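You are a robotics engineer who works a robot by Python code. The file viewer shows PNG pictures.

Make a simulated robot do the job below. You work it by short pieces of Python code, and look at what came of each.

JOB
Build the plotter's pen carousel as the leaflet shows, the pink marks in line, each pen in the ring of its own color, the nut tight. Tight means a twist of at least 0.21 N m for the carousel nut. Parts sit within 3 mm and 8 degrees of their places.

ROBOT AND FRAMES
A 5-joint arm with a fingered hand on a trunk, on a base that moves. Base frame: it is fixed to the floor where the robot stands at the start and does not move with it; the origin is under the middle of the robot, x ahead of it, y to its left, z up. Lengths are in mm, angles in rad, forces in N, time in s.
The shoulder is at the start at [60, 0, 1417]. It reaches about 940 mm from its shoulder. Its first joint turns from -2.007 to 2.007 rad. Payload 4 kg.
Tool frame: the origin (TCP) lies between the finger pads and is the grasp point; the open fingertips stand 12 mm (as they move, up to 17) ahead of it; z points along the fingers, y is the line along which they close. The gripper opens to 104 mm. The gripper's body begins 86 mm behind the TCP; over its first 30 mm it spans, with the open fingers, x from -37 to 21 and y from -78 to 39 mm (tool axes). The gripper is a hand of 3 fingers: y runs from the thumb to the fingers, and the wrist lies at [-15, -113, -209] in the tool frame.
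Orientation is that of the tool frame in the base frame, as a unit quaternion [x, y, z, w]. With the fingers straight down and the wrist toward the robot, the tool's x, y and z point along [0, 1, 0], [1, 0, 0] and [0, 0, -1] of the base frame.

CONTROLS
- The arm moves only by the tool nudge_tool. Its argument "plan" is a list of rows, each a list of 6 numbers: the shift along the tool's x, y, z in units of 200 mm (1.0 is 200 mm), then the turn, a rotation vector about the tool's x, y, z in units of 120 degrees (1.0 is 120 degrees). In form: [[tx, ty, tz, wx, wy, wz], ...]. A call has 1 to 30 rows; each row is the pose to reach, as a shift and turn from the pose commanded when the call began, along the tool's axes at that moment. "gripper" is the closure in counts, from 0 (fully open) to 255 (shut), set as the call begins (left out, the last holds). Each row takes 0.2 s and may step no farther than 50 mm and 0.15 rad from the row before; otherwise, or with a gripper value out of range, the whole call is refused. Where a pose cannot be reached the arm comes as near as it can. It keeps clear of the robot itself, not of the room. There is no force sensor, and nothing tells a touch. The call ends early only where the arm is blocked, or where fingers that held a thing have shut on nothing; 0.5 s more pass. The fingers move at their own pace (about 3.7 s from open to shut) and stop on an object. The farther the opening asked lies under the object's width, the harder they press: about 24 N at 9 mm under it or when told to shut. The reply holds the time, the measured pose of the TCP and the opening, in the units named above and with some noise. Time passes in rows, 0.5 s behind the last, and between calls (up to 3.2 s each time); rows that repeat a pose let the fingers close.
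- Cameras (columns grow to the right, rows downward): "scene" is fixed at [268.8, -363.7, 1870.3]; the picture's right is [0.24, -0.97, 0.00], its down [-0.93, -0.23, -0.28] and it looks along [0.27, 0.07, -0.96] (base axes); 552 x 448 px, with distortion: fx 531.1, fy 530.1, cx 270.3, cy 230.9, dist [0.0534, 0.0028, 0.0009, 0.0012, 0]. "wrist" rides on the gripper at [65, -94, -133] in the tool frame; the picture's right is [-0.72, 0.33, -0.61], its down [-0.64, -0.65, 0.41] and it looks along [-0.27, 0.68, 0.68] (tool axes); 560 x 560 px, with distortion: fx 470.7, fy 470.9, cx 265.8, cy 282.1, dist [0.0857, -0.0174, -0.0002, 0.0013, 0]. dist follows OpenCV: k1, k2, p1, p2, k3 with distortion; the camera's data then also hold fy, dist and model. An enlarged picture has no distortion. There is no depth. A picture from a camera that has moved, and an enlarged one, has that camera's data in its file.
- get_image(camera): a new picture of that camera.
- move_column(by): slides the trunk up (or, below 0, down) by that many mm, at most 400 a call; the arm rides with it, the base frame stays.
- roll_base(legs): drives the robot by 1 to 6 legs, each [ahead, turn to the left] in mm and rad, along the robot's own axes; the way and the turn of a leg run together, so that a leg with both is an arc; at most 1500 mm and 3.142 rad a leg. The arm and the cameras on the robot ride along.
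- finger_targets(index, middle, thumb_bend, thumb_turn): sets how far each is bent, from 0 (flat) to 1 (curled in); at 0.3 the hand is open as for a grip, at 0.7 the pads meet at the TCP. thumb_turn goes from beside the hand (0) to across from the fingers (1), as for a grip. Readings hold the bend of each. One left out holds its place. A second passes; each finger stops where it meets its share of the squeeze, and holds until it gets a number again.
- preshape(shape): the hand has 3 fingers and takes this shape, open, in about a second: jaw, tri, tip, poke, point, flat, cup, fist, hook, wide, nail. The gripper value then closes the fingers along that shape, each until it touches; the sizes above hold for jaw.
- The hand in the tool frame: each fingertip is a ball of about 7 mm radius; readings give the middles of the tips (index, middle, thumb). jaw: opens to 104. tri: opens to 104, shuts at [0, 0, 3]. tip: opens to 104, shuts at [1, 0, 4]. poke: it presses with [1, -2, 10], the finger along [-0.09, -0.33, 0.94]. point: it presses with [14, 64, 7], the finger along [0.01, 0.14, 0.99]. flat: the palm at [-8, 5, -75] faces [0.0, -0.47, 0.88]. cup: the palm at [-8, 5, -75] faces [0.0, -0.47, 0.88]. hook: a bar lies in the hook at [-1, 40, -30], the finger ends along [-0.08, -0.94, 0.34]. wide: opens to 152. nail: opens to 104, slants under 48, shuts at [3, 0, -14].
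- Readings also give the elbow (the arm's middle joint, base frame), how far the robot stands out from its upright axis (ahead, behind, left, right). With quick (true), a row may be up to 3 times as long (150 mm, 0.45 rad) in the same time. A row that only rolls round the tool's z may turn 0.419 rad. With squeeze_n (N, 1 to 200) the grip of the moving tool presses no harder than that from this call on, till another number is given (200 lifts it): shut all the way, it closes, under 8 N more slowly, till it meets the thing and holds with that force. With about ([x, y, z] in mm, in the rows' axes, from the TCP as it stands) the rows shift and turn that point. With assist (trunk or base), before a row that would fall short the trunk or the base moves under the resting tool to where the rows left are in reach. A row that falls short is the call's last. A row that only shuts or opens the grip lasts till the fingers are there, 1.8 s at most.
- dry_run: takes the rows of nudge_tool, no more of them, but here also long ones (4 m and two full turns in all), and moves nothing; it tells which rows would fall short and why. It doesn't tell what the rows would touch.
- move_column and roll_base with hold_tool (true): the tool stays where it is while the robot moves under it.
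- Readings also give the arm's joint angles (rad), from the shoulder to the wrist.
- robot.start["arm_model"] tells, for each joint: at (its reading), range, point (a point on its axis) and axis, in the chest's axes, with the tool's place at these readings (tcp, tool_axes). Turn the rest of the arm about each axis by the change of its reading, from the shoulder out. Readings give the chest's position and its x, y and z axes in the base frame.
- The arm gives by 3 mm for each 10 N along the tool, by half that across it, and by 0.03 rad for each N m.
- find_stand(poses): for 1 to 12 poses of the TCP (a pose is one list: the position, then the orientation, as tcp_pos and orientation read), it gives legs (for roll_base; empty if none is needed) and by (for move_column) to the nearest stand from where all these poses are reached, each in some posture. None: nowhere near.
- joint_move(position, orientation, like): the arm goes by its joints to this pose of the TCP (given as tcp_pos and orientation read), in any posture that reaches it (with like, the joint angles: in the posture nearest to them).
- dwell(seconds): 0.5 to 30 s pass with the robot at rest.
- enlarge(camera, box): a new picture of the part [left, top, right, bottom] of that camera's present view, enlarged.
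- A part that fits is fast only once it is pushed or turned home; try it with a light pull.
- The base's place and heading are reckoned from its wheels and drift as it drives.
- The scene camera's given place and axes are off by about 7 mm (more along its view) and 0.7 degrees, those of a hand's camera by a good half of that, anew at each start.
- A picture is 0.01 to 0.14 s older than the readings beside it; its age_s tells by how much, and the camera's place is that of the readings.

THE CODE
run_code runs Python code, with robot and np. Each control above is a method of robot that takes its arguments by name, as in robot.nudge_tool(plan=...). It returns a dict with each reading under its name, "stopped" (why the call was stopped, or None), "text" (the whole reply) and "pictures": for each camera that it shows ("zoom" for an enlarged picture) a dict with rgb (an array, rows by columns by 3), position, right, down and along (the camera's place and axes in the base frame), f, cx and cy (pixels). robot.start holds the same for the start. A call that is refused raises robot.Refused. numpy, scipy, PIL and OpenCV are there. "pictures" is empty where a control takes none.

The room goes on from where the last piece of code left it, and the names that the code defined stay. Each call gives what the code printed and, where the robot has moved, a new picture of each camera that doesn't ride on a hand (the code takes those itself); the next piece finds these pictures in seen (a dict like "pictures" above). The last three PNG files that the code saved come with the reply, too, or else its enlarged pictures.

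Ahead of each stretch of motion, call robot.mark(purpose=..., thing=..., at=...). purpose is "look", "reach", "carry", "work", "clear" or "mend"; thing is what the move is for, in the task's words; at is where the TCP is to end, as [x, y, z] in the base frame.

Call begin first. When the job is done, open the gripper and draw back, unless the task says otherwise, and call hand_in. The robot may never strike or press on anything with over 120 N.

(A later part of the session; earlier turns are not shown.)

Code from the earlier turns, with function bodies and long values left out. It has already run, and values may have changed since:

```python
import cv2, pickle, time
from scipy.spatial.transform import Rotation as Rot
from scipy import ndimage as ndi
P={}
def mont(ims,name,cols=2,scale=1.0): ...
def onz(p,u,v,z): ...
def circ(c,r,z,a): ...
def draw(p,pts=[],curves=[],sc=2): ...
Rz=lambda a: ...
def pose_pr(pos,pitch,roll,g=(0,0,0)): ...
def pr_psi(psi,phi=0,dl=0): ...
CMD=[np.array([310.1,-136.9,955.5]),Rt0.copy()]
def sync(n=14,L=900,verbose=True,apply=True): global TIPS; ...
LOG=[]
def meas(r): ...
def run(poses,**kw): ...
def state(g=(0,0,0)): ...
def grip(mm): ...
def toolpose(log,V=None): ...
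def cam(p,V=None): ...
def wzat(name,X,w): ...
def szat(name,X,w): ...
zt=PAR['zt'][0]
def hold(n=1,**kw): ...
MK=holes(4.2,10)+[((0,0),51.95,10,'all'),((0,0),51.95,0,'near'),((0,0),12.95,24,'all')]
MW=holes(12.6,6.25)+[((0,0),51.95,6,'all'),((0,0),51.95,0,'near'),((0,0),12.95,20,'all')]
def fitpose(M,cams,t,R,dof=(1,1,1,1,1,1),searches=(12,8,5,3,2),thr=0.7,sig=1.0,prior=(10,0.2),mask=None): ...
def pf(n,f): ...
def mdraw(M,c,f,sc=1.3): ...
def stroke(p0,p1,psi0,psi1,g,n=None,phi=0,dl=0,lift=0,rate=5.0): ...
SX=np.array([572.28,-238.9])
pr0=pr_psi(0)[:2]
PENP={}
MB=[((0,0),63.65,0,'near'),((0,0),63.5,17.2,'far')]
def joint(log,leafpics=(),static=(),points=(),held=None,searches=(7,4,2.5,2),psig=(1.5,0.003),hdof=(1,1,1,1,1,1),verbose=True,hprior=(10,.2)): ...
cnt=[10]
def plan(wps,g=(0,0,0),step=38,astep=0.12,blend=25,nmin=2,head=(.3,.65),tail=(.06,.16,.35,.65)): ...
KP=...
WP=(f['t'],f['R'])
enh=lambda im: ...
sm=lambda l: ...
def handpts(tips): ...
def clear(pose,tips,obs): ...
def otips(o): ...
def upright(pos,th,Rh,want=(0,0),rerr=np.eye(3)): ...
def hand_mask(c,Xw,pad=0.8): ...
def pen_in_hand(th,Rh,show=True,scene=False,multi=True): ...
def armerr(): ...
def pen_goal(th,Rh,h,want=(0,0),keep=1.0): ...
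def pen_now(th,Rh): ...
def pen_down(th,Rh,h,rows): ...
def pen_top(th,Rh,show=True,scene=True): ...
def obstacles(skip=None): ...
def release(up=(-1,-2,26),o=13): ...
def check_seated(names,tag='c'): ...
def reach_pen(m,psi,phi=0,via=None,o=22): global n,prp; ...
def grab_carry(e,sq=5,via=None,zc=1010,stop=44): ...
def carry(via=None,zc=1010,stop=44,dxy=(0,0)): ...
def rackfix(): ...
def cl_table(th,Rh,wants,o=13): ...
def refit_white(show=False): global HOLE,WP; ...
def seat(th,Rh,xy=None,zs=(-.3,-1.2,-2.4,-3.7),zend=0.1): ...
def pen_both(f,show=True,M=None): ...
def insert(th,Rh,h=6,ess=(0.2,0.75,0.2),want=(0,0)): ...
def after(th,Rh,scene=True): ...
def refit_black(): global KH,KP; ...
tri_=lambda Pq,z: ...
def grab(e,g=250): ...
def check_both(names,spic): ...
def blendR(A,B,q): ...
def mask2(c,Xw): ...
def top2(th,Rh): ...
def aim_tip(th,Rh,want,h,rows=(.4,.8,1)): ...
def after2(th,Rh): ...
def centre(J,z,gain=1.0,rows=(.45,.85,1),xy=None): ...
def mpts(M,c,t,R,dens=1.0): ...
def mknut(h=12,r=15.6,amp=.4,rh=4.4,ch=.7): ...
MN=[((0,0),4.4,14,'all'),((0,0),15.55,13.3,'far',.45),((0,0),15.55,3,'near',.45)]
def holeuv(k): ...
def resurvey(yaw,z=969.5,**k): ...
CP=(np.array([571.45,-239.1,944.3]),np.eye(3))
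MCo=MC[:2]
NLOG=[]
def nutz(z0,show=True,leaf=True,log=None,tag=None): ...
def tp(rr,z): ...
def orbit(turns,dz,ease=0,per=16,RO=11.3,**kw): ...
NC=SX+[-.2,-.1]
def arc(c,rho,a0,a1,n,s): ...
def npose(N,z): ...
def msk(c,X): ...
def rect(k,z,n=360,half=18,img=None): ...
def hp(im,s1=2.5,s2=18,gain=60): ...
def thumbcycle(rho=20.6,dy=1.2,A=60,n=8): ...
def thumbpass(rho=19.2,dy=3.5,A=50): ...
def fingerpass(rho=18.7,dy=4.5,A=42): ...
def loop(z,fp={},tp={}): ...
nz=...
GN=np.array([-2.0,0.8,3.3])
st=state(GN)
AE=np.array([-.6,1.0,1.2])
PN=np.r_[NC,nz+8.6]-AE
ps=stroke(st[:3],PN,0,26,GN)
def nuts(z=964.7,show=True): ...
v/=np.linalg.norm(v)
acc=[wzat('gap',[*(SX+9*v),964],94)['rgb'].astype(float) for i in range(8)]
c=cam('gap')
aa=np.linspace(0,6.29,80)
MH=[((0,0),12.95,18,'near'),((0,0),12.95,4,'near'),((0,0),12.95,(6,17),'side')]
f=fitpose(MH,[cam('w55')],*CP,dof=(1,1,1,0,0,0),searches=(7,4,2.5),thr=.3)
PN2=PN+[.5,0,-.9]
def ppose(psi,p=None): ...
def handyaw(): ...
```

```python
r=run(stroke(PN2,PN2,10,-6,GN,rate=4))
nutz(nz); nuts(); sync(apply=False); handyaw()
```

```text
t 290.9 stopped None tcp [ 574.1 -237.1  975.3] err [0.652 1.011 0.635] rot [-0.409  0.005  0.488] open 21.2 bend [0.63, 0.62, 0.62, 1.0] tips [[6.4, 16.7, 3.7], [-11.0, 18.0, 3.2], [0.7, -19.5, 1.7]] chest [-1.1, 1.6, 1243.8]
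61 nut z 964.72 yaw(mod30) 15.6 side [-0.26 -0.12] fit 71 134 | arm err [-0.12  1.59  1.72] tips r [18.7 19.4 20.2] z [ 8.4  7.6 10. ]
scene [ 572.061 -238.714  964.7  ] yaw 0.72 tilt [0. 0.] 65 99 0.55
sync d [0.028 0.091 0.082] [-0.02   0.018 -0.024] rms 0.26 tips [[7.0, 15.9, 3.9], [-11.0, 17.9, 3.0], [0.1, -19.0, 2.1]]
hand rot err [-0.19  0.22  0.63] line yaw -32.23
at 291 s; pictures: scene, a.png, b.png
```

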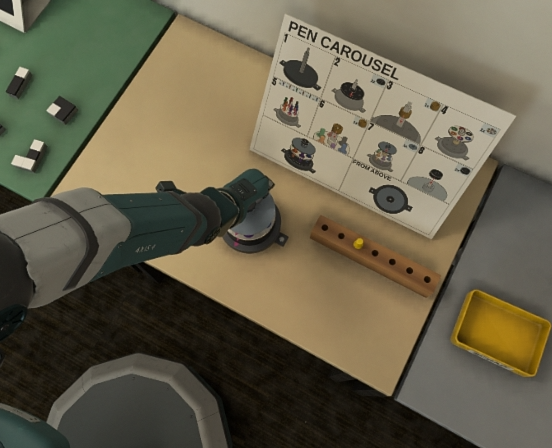

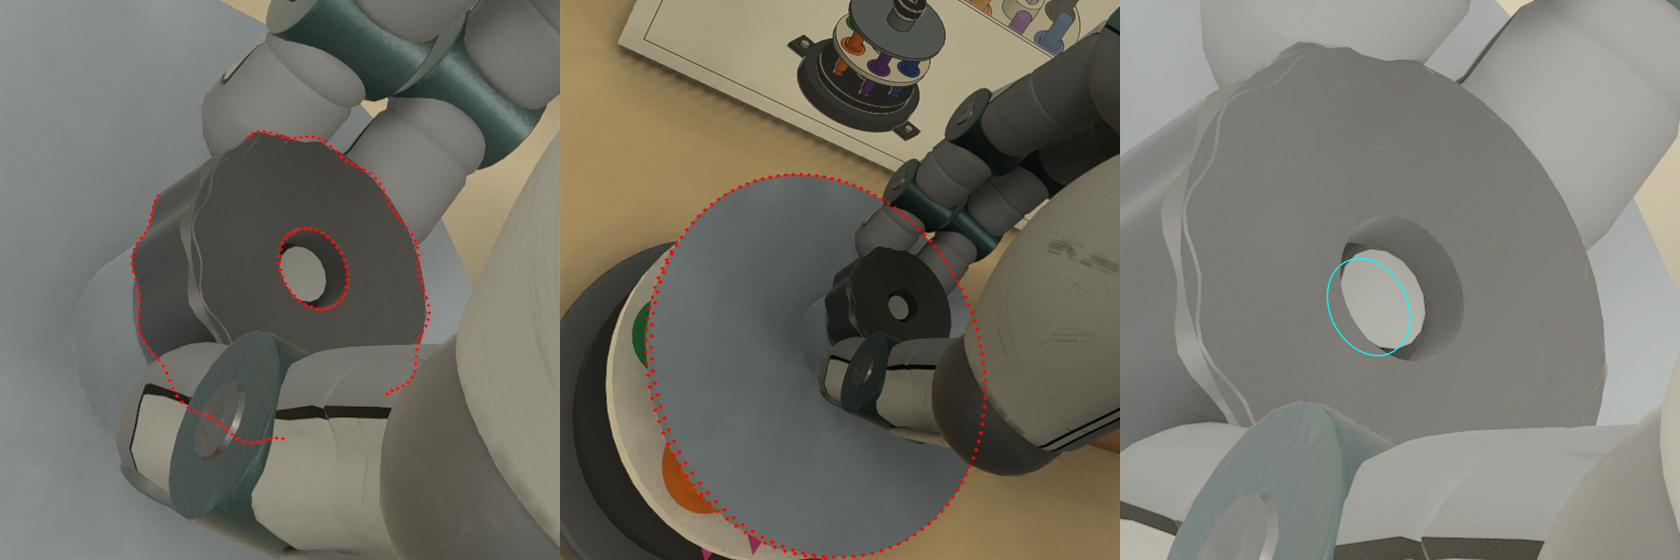

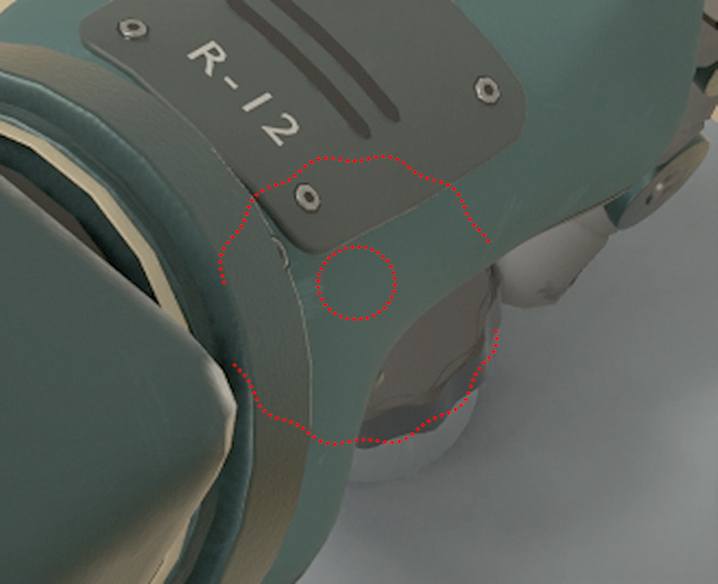

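```python
r=run(stroke(PN2,PN2,-6,-22,GN,rate=4))
nutz(nz); sync(apply=False); handyaw()
```

```text
t 292.3 stopped None tcp [ 573.2 -238.3  975.3] err [-0.155  0.508  0.331] rot [-0.312  0.313  0.68 ] open 21.7 bend [0.63, 0.61, 0.62, 1.0] tips [[6.4, 16.7, 3.7], [-11.4, 19.2, 2.9], [-0.1, -18.2, 2.1]] chest [-0.9, 1.1, 1243.8]
63 nut z 964.68 yaw(mod30) 2.3 side [-0.26 -0.12] fit 69 135 | arm err [0.8  2.2  1.21] tips r [19.1 20.  19. ] z [9.8 5.3 9.5]
sync d [0.035 0.075 0.02 ] [ 0.005  0.02  -0.017] rms 0.28 tips [[7.1, 16.0, 4.0], [-11.1, 19.0, 3.0], [-0.9, -19.0, 2.0]]
hand rot err [-0.07  0.41  0.68] line yaw -49.28
at 292 s; pictures: scene, a.png
```

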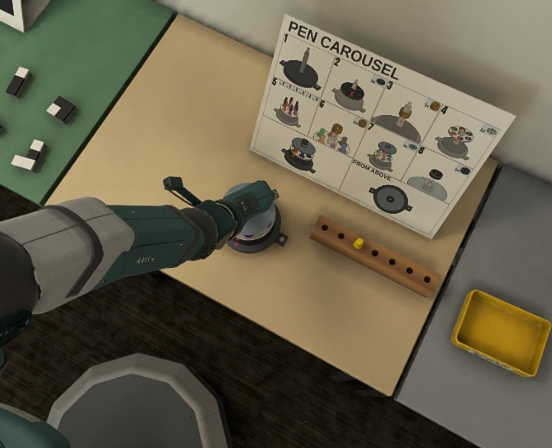

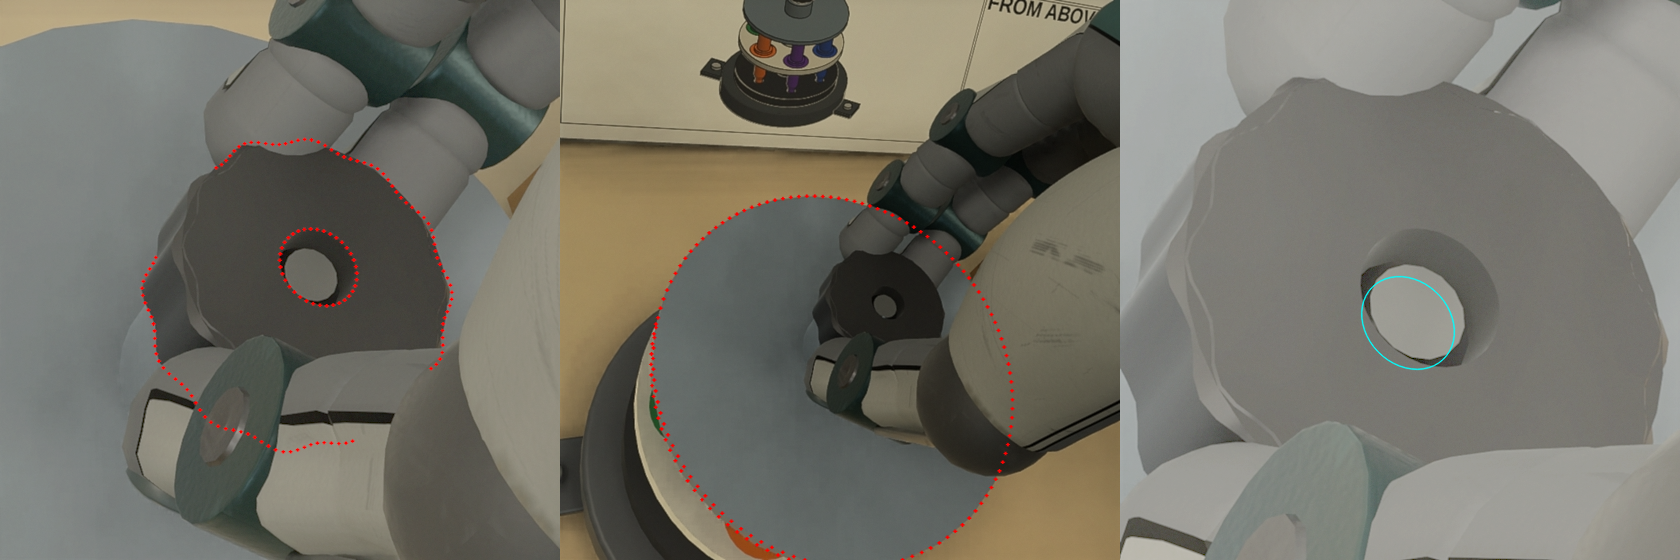

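```python
r=run(stroke(PN2,PN2+[-.5,0,0],-22,-30,GN,rate=4))
nutz(nz,show=False); tagA=cnt[0]; handyaw(); RA=toolpose(len(LOG)-1); MA=meas(r)
robot.mark(purpose='clear',thing='carousel nut',at=[float(v) for v in CMD[0]])
r=hold(1,gripper=grip(40))
nutz(nz); handyaw(); RB=toolpose(len(LOG)-1); MB_=meas(r)
for a,b in ((RA,RB),(MA,MB_)):
    e=Rot.from_matrix(a[1]@b[1].T).as_rotvec(); print('spring back deg',np.degrees(e).round(2),'torque',(e/.03).round(2),'shift',a[0]-b[0])
```

```text
t 293.5 stopped None tcp [ 573.4 -238.2  975.3] err [0.828 0.927 0.241] rot [-0.102  0.029  0.57 ] open 21.7 bend [0.63, 0.61, 0.62, 1.0] tips [[6.4, 16.7, 3.7], [-10.8, 19.8, 4.2], [-0.4, -18.6, 1.7]] chest [0.4, 0.2, 1243.5]
64 nut z 964.52 yaw(mod30) 26.4 side [-0.23 -0.12] fit 68 132 | arm err [1.78 2.6  0.91] tips r [18.9 19.5 19.8] z [10.8  2.9  9.8]
hand rot err [0.01 0.26 0.52] line yaw -57.92
t 294.7 stopped None tcp [ 573.2 -238.6  975.2] err [0.628 0.527 0.141] rot [-0.011  0.082  0.109] open 40.4 bend [0.54, 0.55, 0.55, 1.0] tips [[5.7, 27.4, 4.0], [-10.8, 26.7, 4.1], [0.5, -29.0, 3.0]] chest [0.2, 0.6, 1242.8]
65 nut z 964.73 yaw(mod30) 27.0 side [-0.22 -0.12] fit 74 135 | arm err [-0.06  1.27  1.78] tips r [27.7 26.9 29.9] z [10.8  3.6  9.8]
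hand rot err [0.2  0.19 0.08] line yaw -58.36
spring back deg [-0.19  0.06  0.44] torque [-0.11  0.04  0.26] shift [ 1.841  1.334 -0.874]
spring back deg [-0.09 -0.05  0.46] torque [-0.05 -0.03  0.27] shift [0.2 0.4 0.1]
at 295 s; pictures: scene, a.png
```

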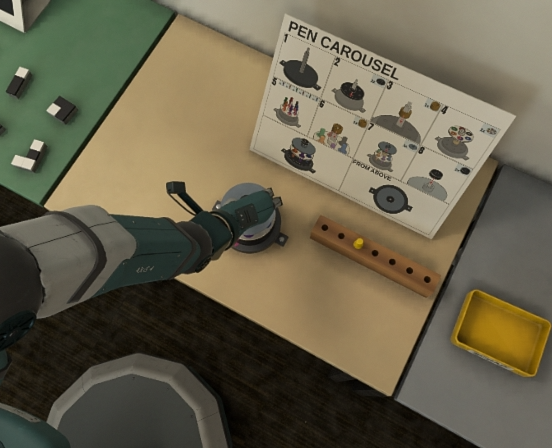

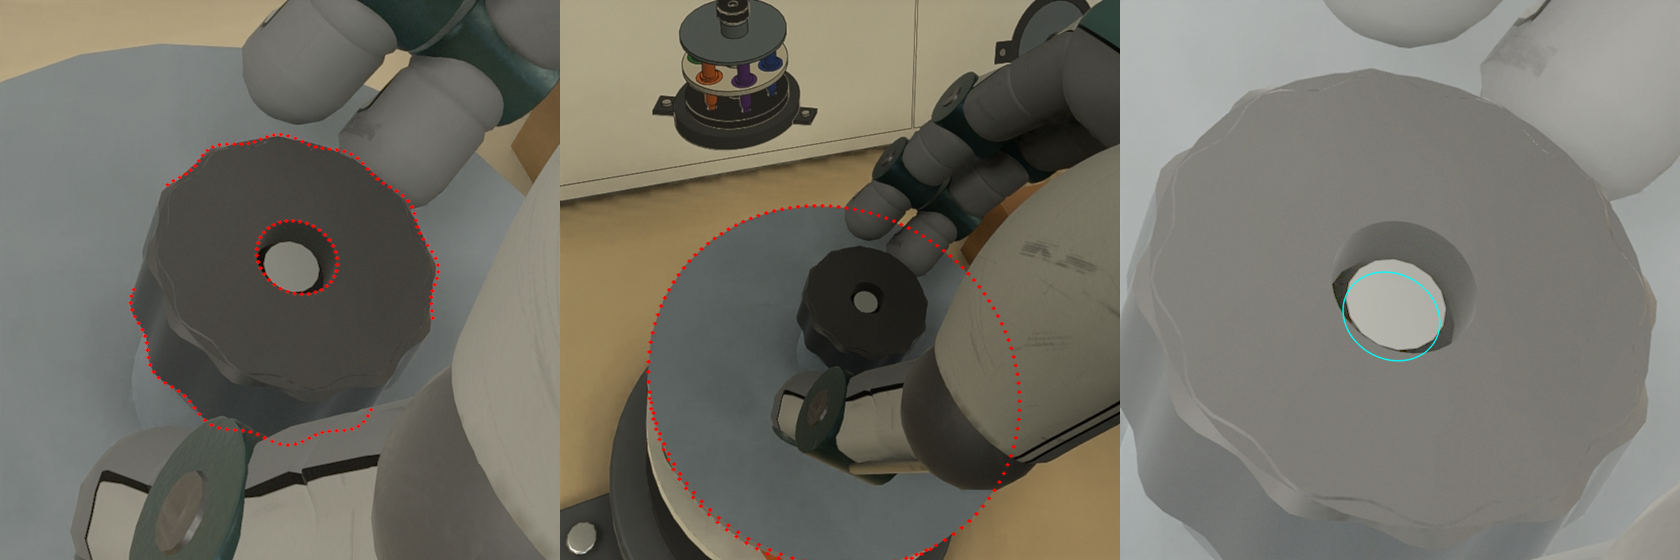

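```python
szat('scar2',[*SX,940],90)
PN3=np.r_[NC,nz+8.2]-np.array([-.4,1.3,1.8])
ps=stroke(state(GN)[:3],PN3,-30,20,GN,rate=5.8)
robot.mark(purpose='reach',thing='carousel nut, for a second tightening stroke',at=[float(v) for v in ps[-1][0]])
r=run(ps)
nutz(nz,leaf=False); nuts(show=False); handyaw()
szat('scar3',[*SX,940],90)
mont([P['scar']['rgb'],P['scar2']['rgb'],P['scar3']['rgb']],'b.png',cols=3)
```

```text
t 297.4 stopped None tcp [ 571.7 -238.5  974.1] err [-0.216 -1.085  0.358] rot [-0.027  0.164  0.036] open 40.4 bend [0.54, 0.55, 0.55, 1.0] tips [[5.7, 27.4, 4.0], [-10.8, 26.7, 4.1], [-0.1, -28.5, 3.2]] chest [0.2, 0.6, 1242.8]
66 nut z 964.45 yaw(mod30) 27.1 side [-0.25 -0.19] fit 99 137 | arm err [-0.6   0.82  1.6 ] tips r [27.1 27.2 29.7] z [5.5 9.9 7.9]
scene [ 571.855 -238.981  964.7  ] yaw 27.43 tilt [0. 0.] 107 138 0.51
hand rot err [0.   0.06 0.02] line yaw -4.71
at 297 s; pictures: scene, a.png, b.png
```

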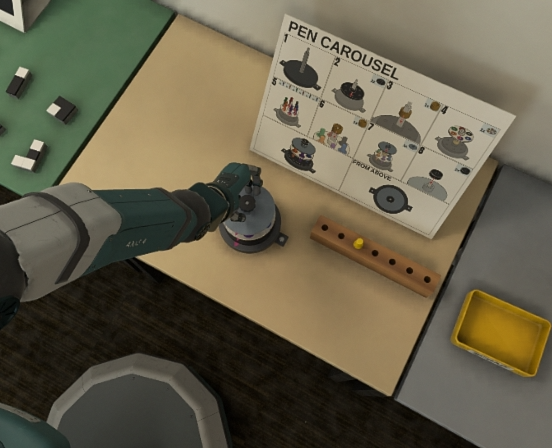

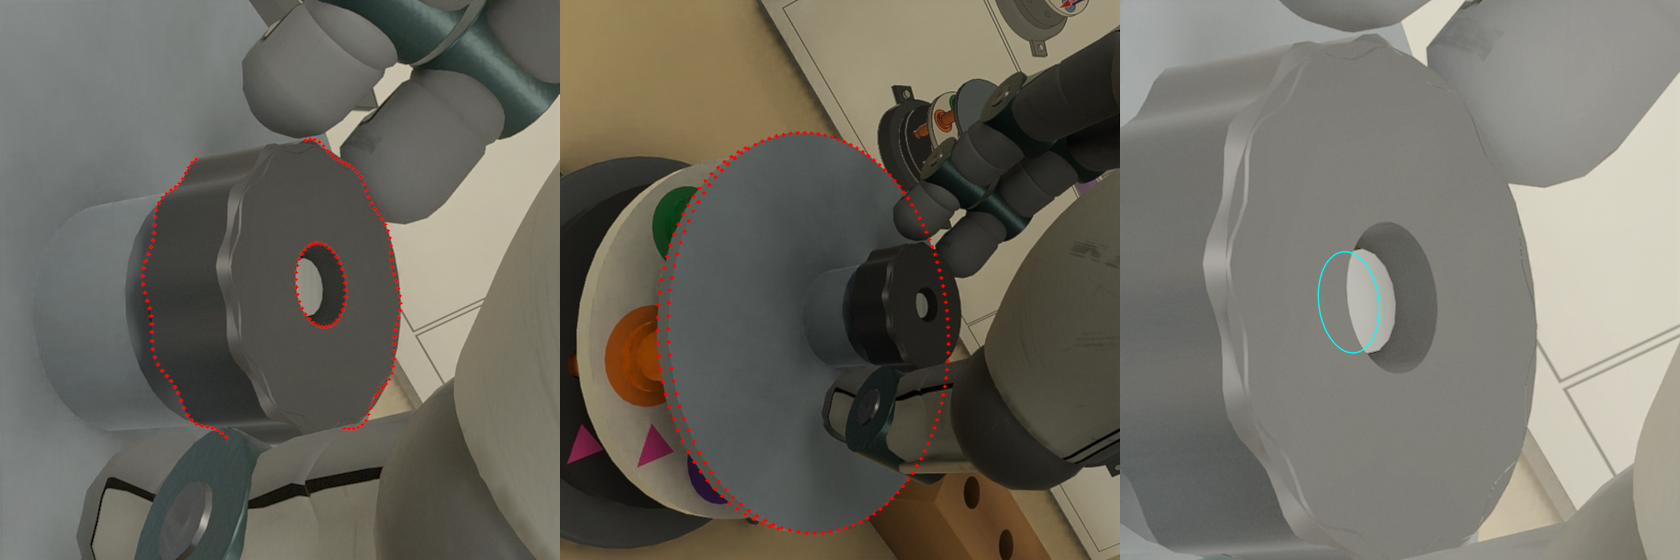

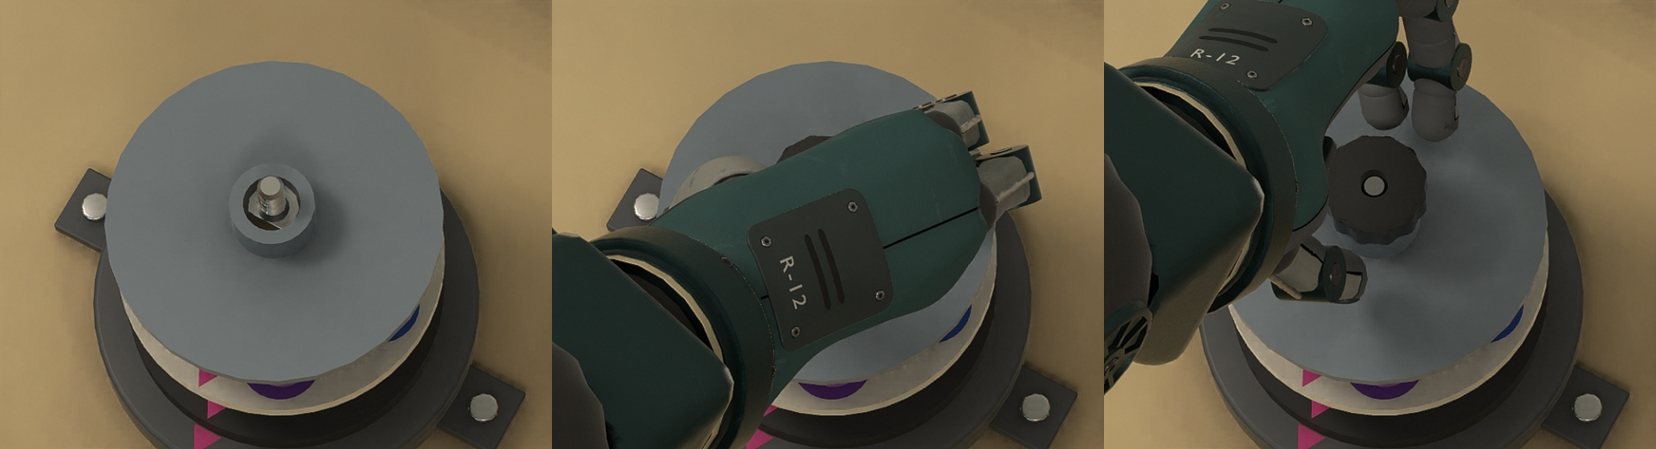

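```python
robot.mark(purpose='work',thing='tighten the carousel nut',at=[float(v) for v in ppose(-16,PN3)[0]])
r=run([ppose(20,PN3)]*3+stroke(PN3,PN3,20,0,GN,rate=4),gripper=255)
nutz(nz); handyaw()
```

```text
t 300.8 stopped None tcp [ 572.6 -236.5  972.4] err [-0.054  1.653 -2.017] rot [-0.256 -0.023  0.293] open 21.8 bend [0.63, 0.63, 0.62, 1.0] tips [[5.9, 18.5, 3.4], [-11.7, 17.1, 3.1], [-5.3, -18.8, 1.8]] chest [0.2, 0.4, 1242.8]
68 nut z 964.65 yaw(mod30) 26.3 side [-0.24 -0.13] fit 80 135 | arm err [-0.08  1.5   0.51] tips r [19.5 18.9 19.8] z [6.8 7.1 8.6]
hand rot err [0.02 0.21 0.35] line yaw -26.09
at 301 s; pictures: scene, a.png
```

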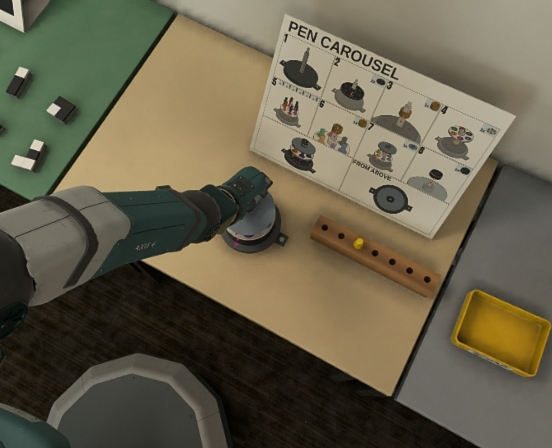

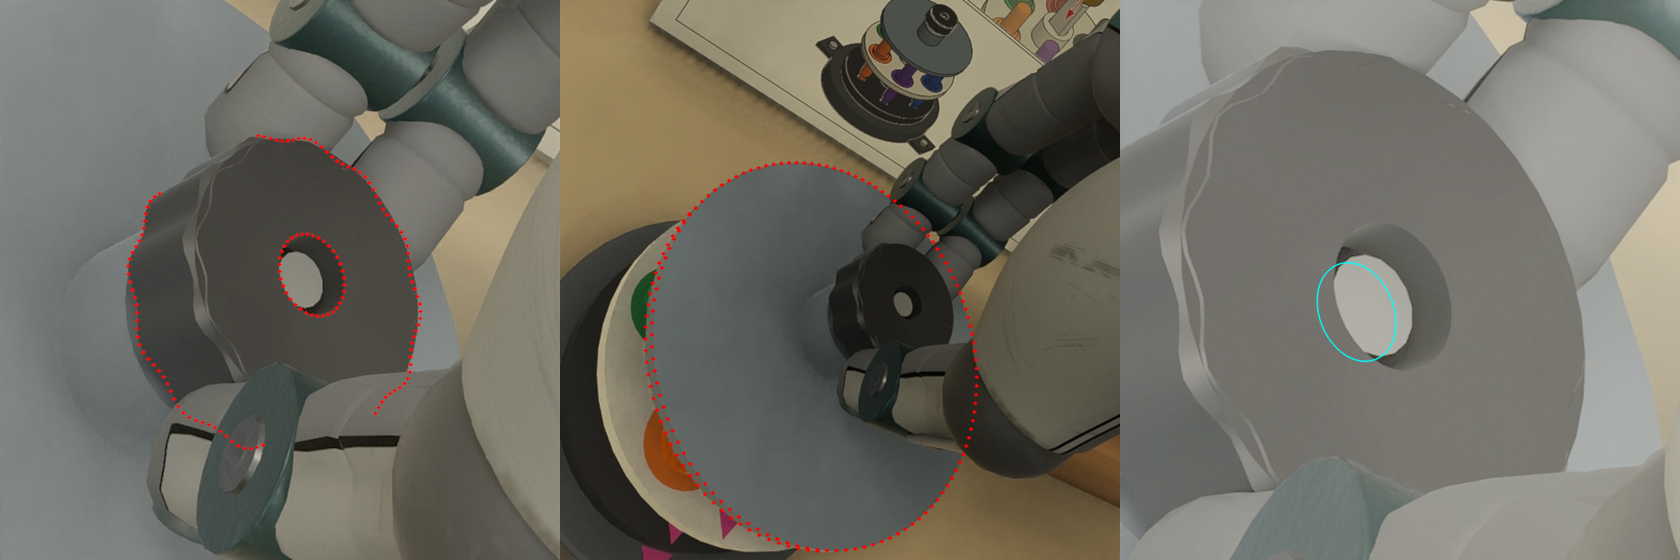

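```python
r=run(stroke(PN3,PN3+[0,0,1.2],0,-18,GN,rate=4))
nutz(nz); handyaw(); RA=toolpose(len(LOG)-1); MA=meas(r); sync(apply=False)
```

```text
t 302.6 stopped None tcp [ 573.5 -238.9  974.8] err [ 0.767  0.038 -1.206] rot [-0.351  0.225  0.673] open 21.8 bend [0.62, 0.62, 0.62, 1.0] tips [[5.2, 18.9, 4.0], [-10.8, 18.0, 3.6], [-4.0, -19.7, 1.9]] chest [-0.3, 0.1, 1243.7]
69 nut z 964.67 yaw(mod30) 12.3 side [-0.15 -0.07] fit 71 135 | arm err [-0.5   1.51 -0.01] tips r [19.1 19.  20.9] z [8.6 5.2 8.6]
hand rot err [-0.02  0.44  0.64] line yaw -45.14
sync d [0.015 0.155 0.108] [ 0.018  0.027 -0.023] rms 0.27 tips [[6.0, 18.2, 3.9], [-11.1, 18.1, 3.1], [-4.1, -19.1, 1.9]]
at 303 s; pictures: scene, a.png
```

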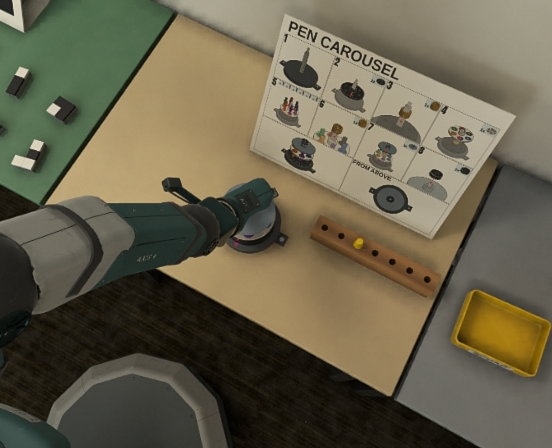

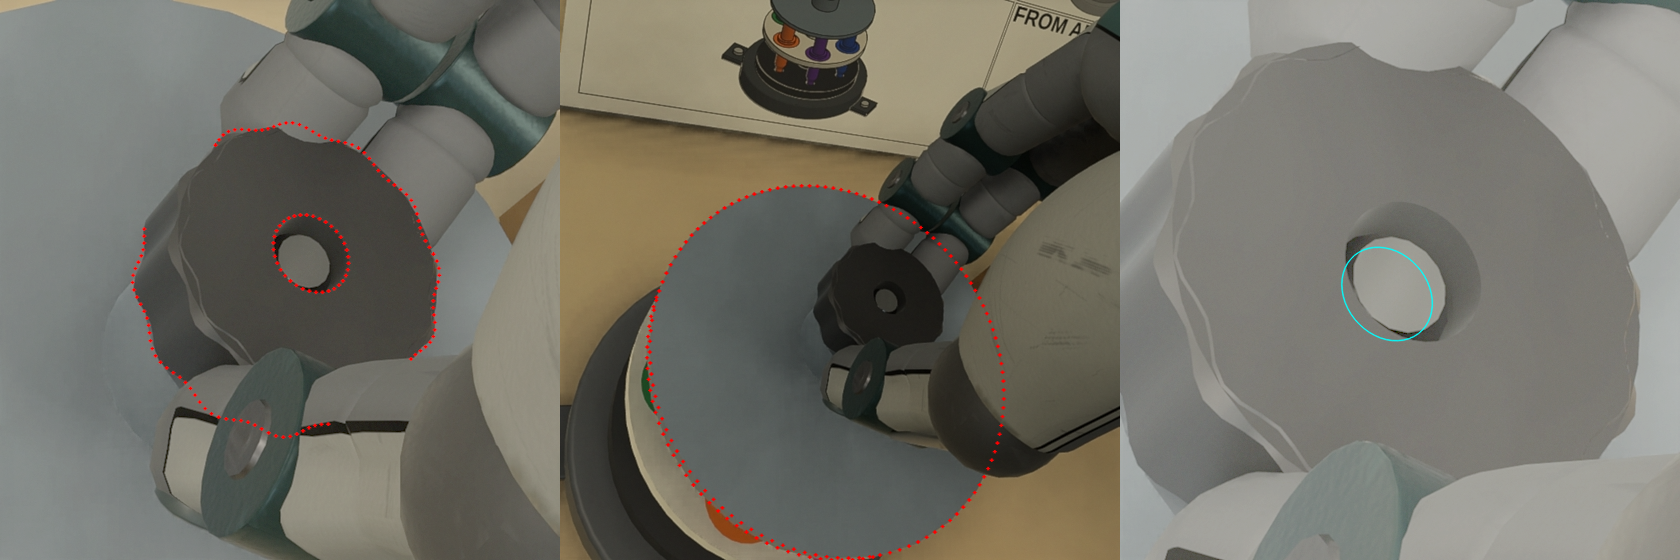

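```python
def depth(tag,z):
    c=cam('wh'+tag)
    fh=fitpose([((0,0),4.4,14,'all')],[c],[*NC,z],np.eye(3),dof=(1,1,0,0,0,0),searches=(9,5,3,2),thr=.3)
    v=c['position']-(fh['t']+[0,0,14]); 
    best=None
    for dz in (976.0,976.4):
        fs=fitpose([((0,0),3.1,0,'far')],[c],[*fh['t'][:2],dz],np.eye(3),dof=(0,0,1,0,0,0),searches=(7,4,3,2),thr=1)
        if best is None or fs['n']>best['n']: best=fs
    return fh['t'][2]+14-best['t'][2],best['n'],np.degrees(np.arctan2(v[2],np.hypot(*v[:2])))
for tag,z,y in NLOG:
    if int(tag)>=52: print(tag,round(z,2),round(y,1),np.round(depth(tag,z),2), 'rot z meas',np.degrees(Rot.from_matrix(meas(LOG[P['wh'+tag]['log']]['r'])[1]@LOG[P['wh'+tag]['log']]['cmd'][1].T).as_rotvec()).round(2))
E=np.array([np.degrees(Rot.from_matrix(meas(l['r'])[1]@l['cmd'][1].T).as_rotvec()) for l in LOG[:-12]]); print('baseline z err: median',np.median(E[:,2]),'sd',E[:,2].std(),np.percentile(E[:,2],[5,25,75,95]))
```

```text
52 965.36 8.9 [ 3.18 14.   50.67] rot z meas [-0.16  0.04  0.03]
53 964.74 0.3 [ 2.43 14.   50.71] rot z meas [-0.16  0.04  0.28]
54 964.72 11.4 [ 2.31 14.   50.8 ] rot z meas [ 0.16 -0.04 -0.07]
55 964.4 11.4 [ 2.21 16.   31.95] rot z meas [-0.12 -0.   -0.12]
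57 964.37 11.7 [ 2.17 16.   31.91] rot z meas [ 0.12 -0.05  0.04]
59 964.56 1.6 [ 2.17 16.   41.89] rot z meas [-0.24 -0.18  0.17]
61 964.72 15.6 [ 2.18 15.   49.48] rot z meas [-0.41  0.    0.49]
63 964.68 2.3 [ 2.19 15.   54.89] rot z meas [-0.31  0.31  0.68]
64 964.52 26.4 [ 2.17 15.   56.16] rot z meas [-0.1   0.03  0.57]
65 964.73 27.0 [ 2.31 14.   56.51] rot z meas [-0.01  0.08  0.11]
66 964.45 27.1 [ 2.19 16.   36.26] rot z meas [-0.03  0.16  0.04]
68 964.65 26.3 [ 2.11 16.   46.82] rot z meas [-0.26 -0.02  0.29]
69 964.67 12.3 [ 2.13 14.   53.85] rot z meas [-0.35  0.23  0.67]
baseline z err: median -0.03658807689700169 sd 0.13199394276157672 [-0.238 -0.109  0.054  0.206]
at 303 s; pictures: none, as the robot has not moved
```

```python
r=run(stroke(PN3+[0,0,1.2],PN3+[0,0,2.0],-18,-29,GN,rate=4))
nutz(nz,show=False); handyaw(); RA=toolpose(len(LOG)-1); MA=meas(r); print(depth(str(cnt[0]),964.6))
robot.mark(purpose='clear',thing='carousel nut',at=[float(v) for v in CMD[0]])
r=hold(1,gripper=grip(42))
nutz(nz); handyaw(); RB=toolpose(len(LOG)-1); MB_=meas(r); print(depth(str(cnt[0]),964.6))
for a,b in ((RA,RB),(MA,MB_)):
    e=Rot.from_matrix(a[1]@b[1].T).as_rotvec(); print('spring back deg',np.degrees(e).round(2),'torque',(e/.03).round(2),'shift',a[0]-b[0])
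```

```text
t 304.1 stopped None tcp [ 577.4 -240.4  979. ] err [ 4.981 -1.01   2.049] rot [-0.081 -0.108 -0.038] open 12.1 bend [0.67, 0.65, 0.75, 0.98] tips [[6.6, 12.3, 3.2], [-11.4, 14.2, 3.3], [10.5, 5.1, -4.6]] chest [1.7, -1.5, 1243.1]
70 nut z 965.19 yaw(mod30) 13.8 side [-0.2 -0.1] fit 67 132 | arm err [ 4.78 -1.38  2.41] tips r [19.6 19.3 14.3] z [14.   6.4 22.7]
hand rot err [0.09 0.14 0.18] line yaw -57.24
(np.float64(2.1642071118554895), 10, np.float64(58.09649037473424))
t 305.6 stopped None tcp [ 572.1 -238.8  977.2] err [-0.319  0.59   0.249] rot [ 0.171  0.316 -0.054] open 43.6 bend [0.53, 0.54, 0.52, 1.0] tips [[6.6, 28.0, 4.0], [-11.4, 28.4, 3.8], [-0.4, -30.1, 3.1]] chest [-0.1, -0.6, 1243.9]
71 nut z 964.57 yaw(mod30) 12.0 side [-0.16 -0.08] fit 79 134 | arm err [-0.87  1.13  1.11] tips r [28.1 28.9 31.1] z [12.4  5.1 10.7]
hand rot err [0.26 0.35 0.08] line yaw -57.34
(np.float64(2.29499260981936), 15, np.float64(56.78788419911107))
spring back deg [-0.17 -0.22  0.1 ] torque [-0.1  -0.13  0.06] shift [ 5.646 -2.506  1.297]
spring back deg [-0.25 -0.42  0.02] torque [-0.15 -0.25  0.01] shift [ 5.3 -1.6  1.8]
at 306 s; pictures: scene, a.png
```

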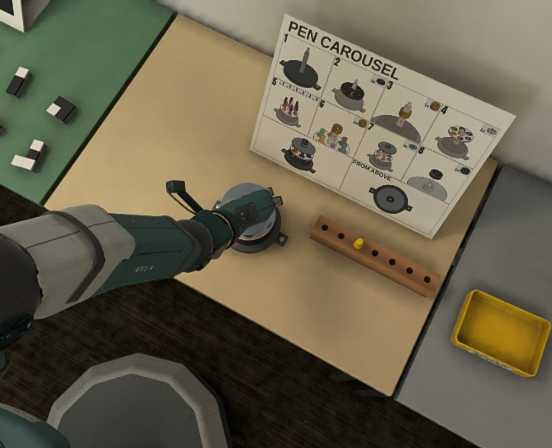

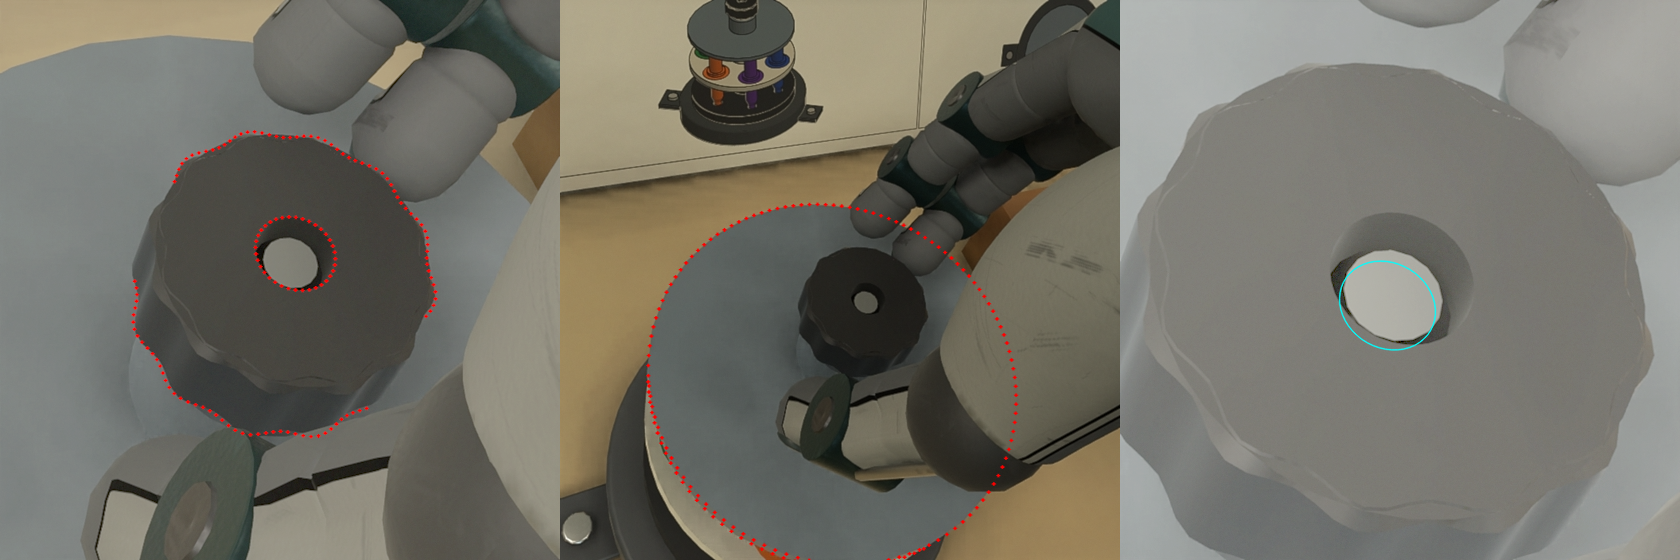

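```python
st=state(GN)
ps=plan([[*st[:2],1020,*st[3:]],[445,-192,1055,*pr0]],GN,step=26,blend=18)
robot.mark(purpose='clear',thing='finished pen carousel',at=[float(v) for v in ps[-1][0]])
print(len(ps)); r=run(ps)
szat('send',[*SX,935],90); wzat('wend',[*SX,915],260); szat('srack',PENP['yellow'],150)
print('nut yaw',nuts(show=False))
mont([enh(P['send']['rgb']),enh(P['wend']['rgb']),P['srack']['rgb']],'a.png',cols=3)
```

```text
14
t 308.7 stopped None tcp [ 445.3 -191.  1057.6] err [ 0.058 -1.14  -0.7  ] rot [-0.021 -0.413 -0.009] open 43.4 bend [0.53, 0.54, 0.52, 1.0] tips [[6.6, 28.0, 4.0], [-11.4, 28.4, 3.8], [-0.3, -28.5, 3.4]] chest [-0.3, -0.5, 1243.9]
scene [ 571.823 -239.046  964.7  ] yaw 14.89 tilt [0. 0.] 126 141 0.47
nut yaw 14.887670382647459
at 309 s; pictures: scene, a.png
```

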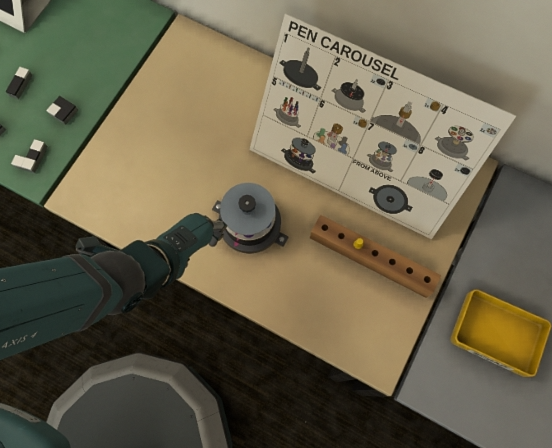

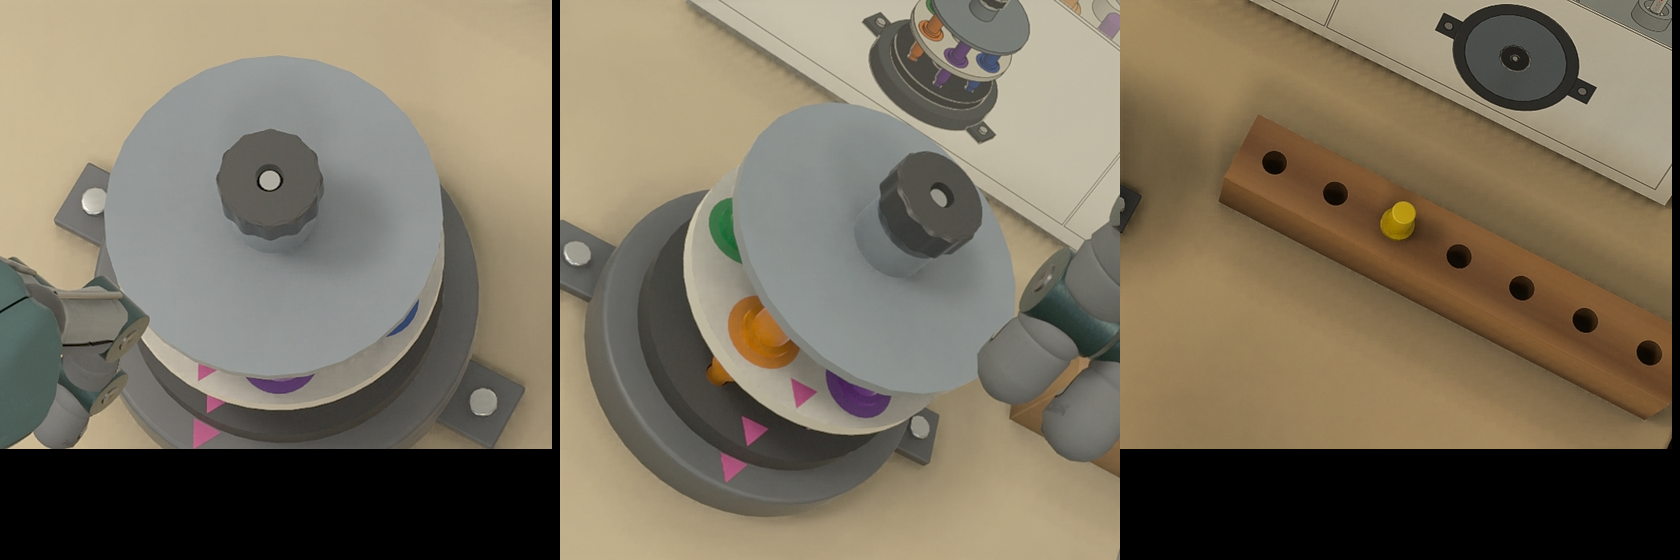

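```python
def yawscan(k,z):
    c=cam(k); F=[fitpose(MN,[c],[*NC,z],Rz(np.radians(y)),dof=(1,1,1,0,0,0),searches=(5,3,2),thr=.4) for y in range(0,30,1)]
    s=np.array([np.exp(-f['res']**2/.8).sum() for f in F]); s=ndi.gaussian_filter1d(s,1,mode='wrap'); return int(s.argmax()),round(s.max())
for t in ('54','61','63','65','66','68','69','70','71'): print(t,yawscan('w'+t,964.6))
print('scene now',yawscan('s'+str(cnt[0]),964.3))
wzat('wend2',[*SX,915],300)
joint(len(LOG)-1,[],[('wend2',MB,np.r_[SX,zt],np.eye(3)),('wend2',MCo,*CP)],searches=(12,7,4,2.5,2))
c=cam('wend2'); im=c['rgb'].astype(float); m=(im[...,0]>1.9*im[...,1])&(im[...,2]>1.2*im[...,1])&(im[...,0]>1.35*im[...,2])&(im[...,0]>60)
lb,n=ndi.label(m); cs_=sorted([ndi.center_of_mass(lb==i) for i in range(1,n+1) if (lb==i).sum()>120]); print(KP[0],WP[0],MK[:2],MW[:2],cs_)
for (v,u),z in zip(cs_,(WP[0][2]+MW[0][2],KP[0][2]+MK[0][2],KP[0][2])):
    X=onz(c,u,v,z)[:2]-SX; print('mark z',round(z,1),'r',np.hypot(*X).round(1),'azimuth',np.degrees(np.arctan2(X[1],X[0])).round(1))
```

```text
54 (11, 73)
61 (16, 69)
63 (3, 63)
65 (28, 65)
66 (27, 83)
68 (27, 70)
69 (14, 67)
70 (14, 73)
71 (14, 72)
scene now (14, 106)
true-cmd [0.032 0.11  0.706] +- [0.28 0.42 0.29] rot [-0.086 -0.418  0.015] meas-cmd [ 0.058 -1.14  -0.7  ] inl 262 262
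[ 572.28  -238.992  868.4  ] [ 572.193 -239.061  908.4  ] [((np.float64(31.09031199586135), np.float64(17.949999999999996)), 4.2, 10, 'all'), ((np.float64(2.1982410044694987e-15), np.float64(35.9)), 4.2, 10, 'all')] [((np.float64(31.09031199586135), np.float64(17.949999999999996)), 12.6, 6.25, 'all'), ((np.float64(2.1982410044694987e-15), np.float64(35.9)), 12.6, 6.25, 'all')] [(np.float64(377.2834645669291), np.float64(245.61811023622047)), (np.float64(410.218954248366), np.float64(202.640522875817)), (np.float64(441.24126984126985), np.float64(184.33650793650793))]
mark z 914.6 r 45.0 azimuth 165.0
mark z 878.4 r 44.9 azimuth 165.6
mark z 868.4 r 55.2 azimuth 165.8
at 309 s; pictures: 1276_zoom.png
```

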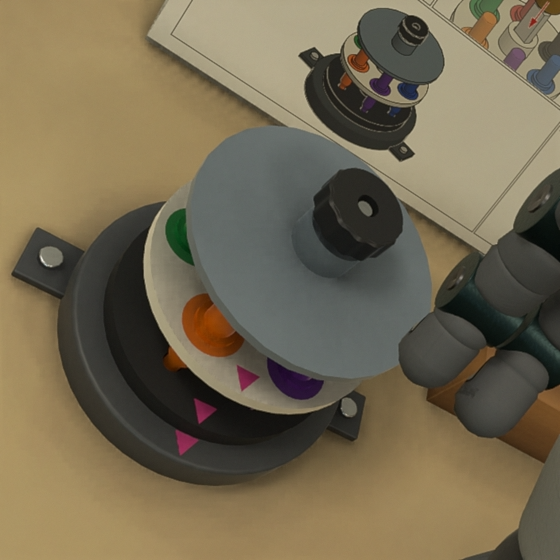

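Request:
hand_in()

```text
Handed in.
```

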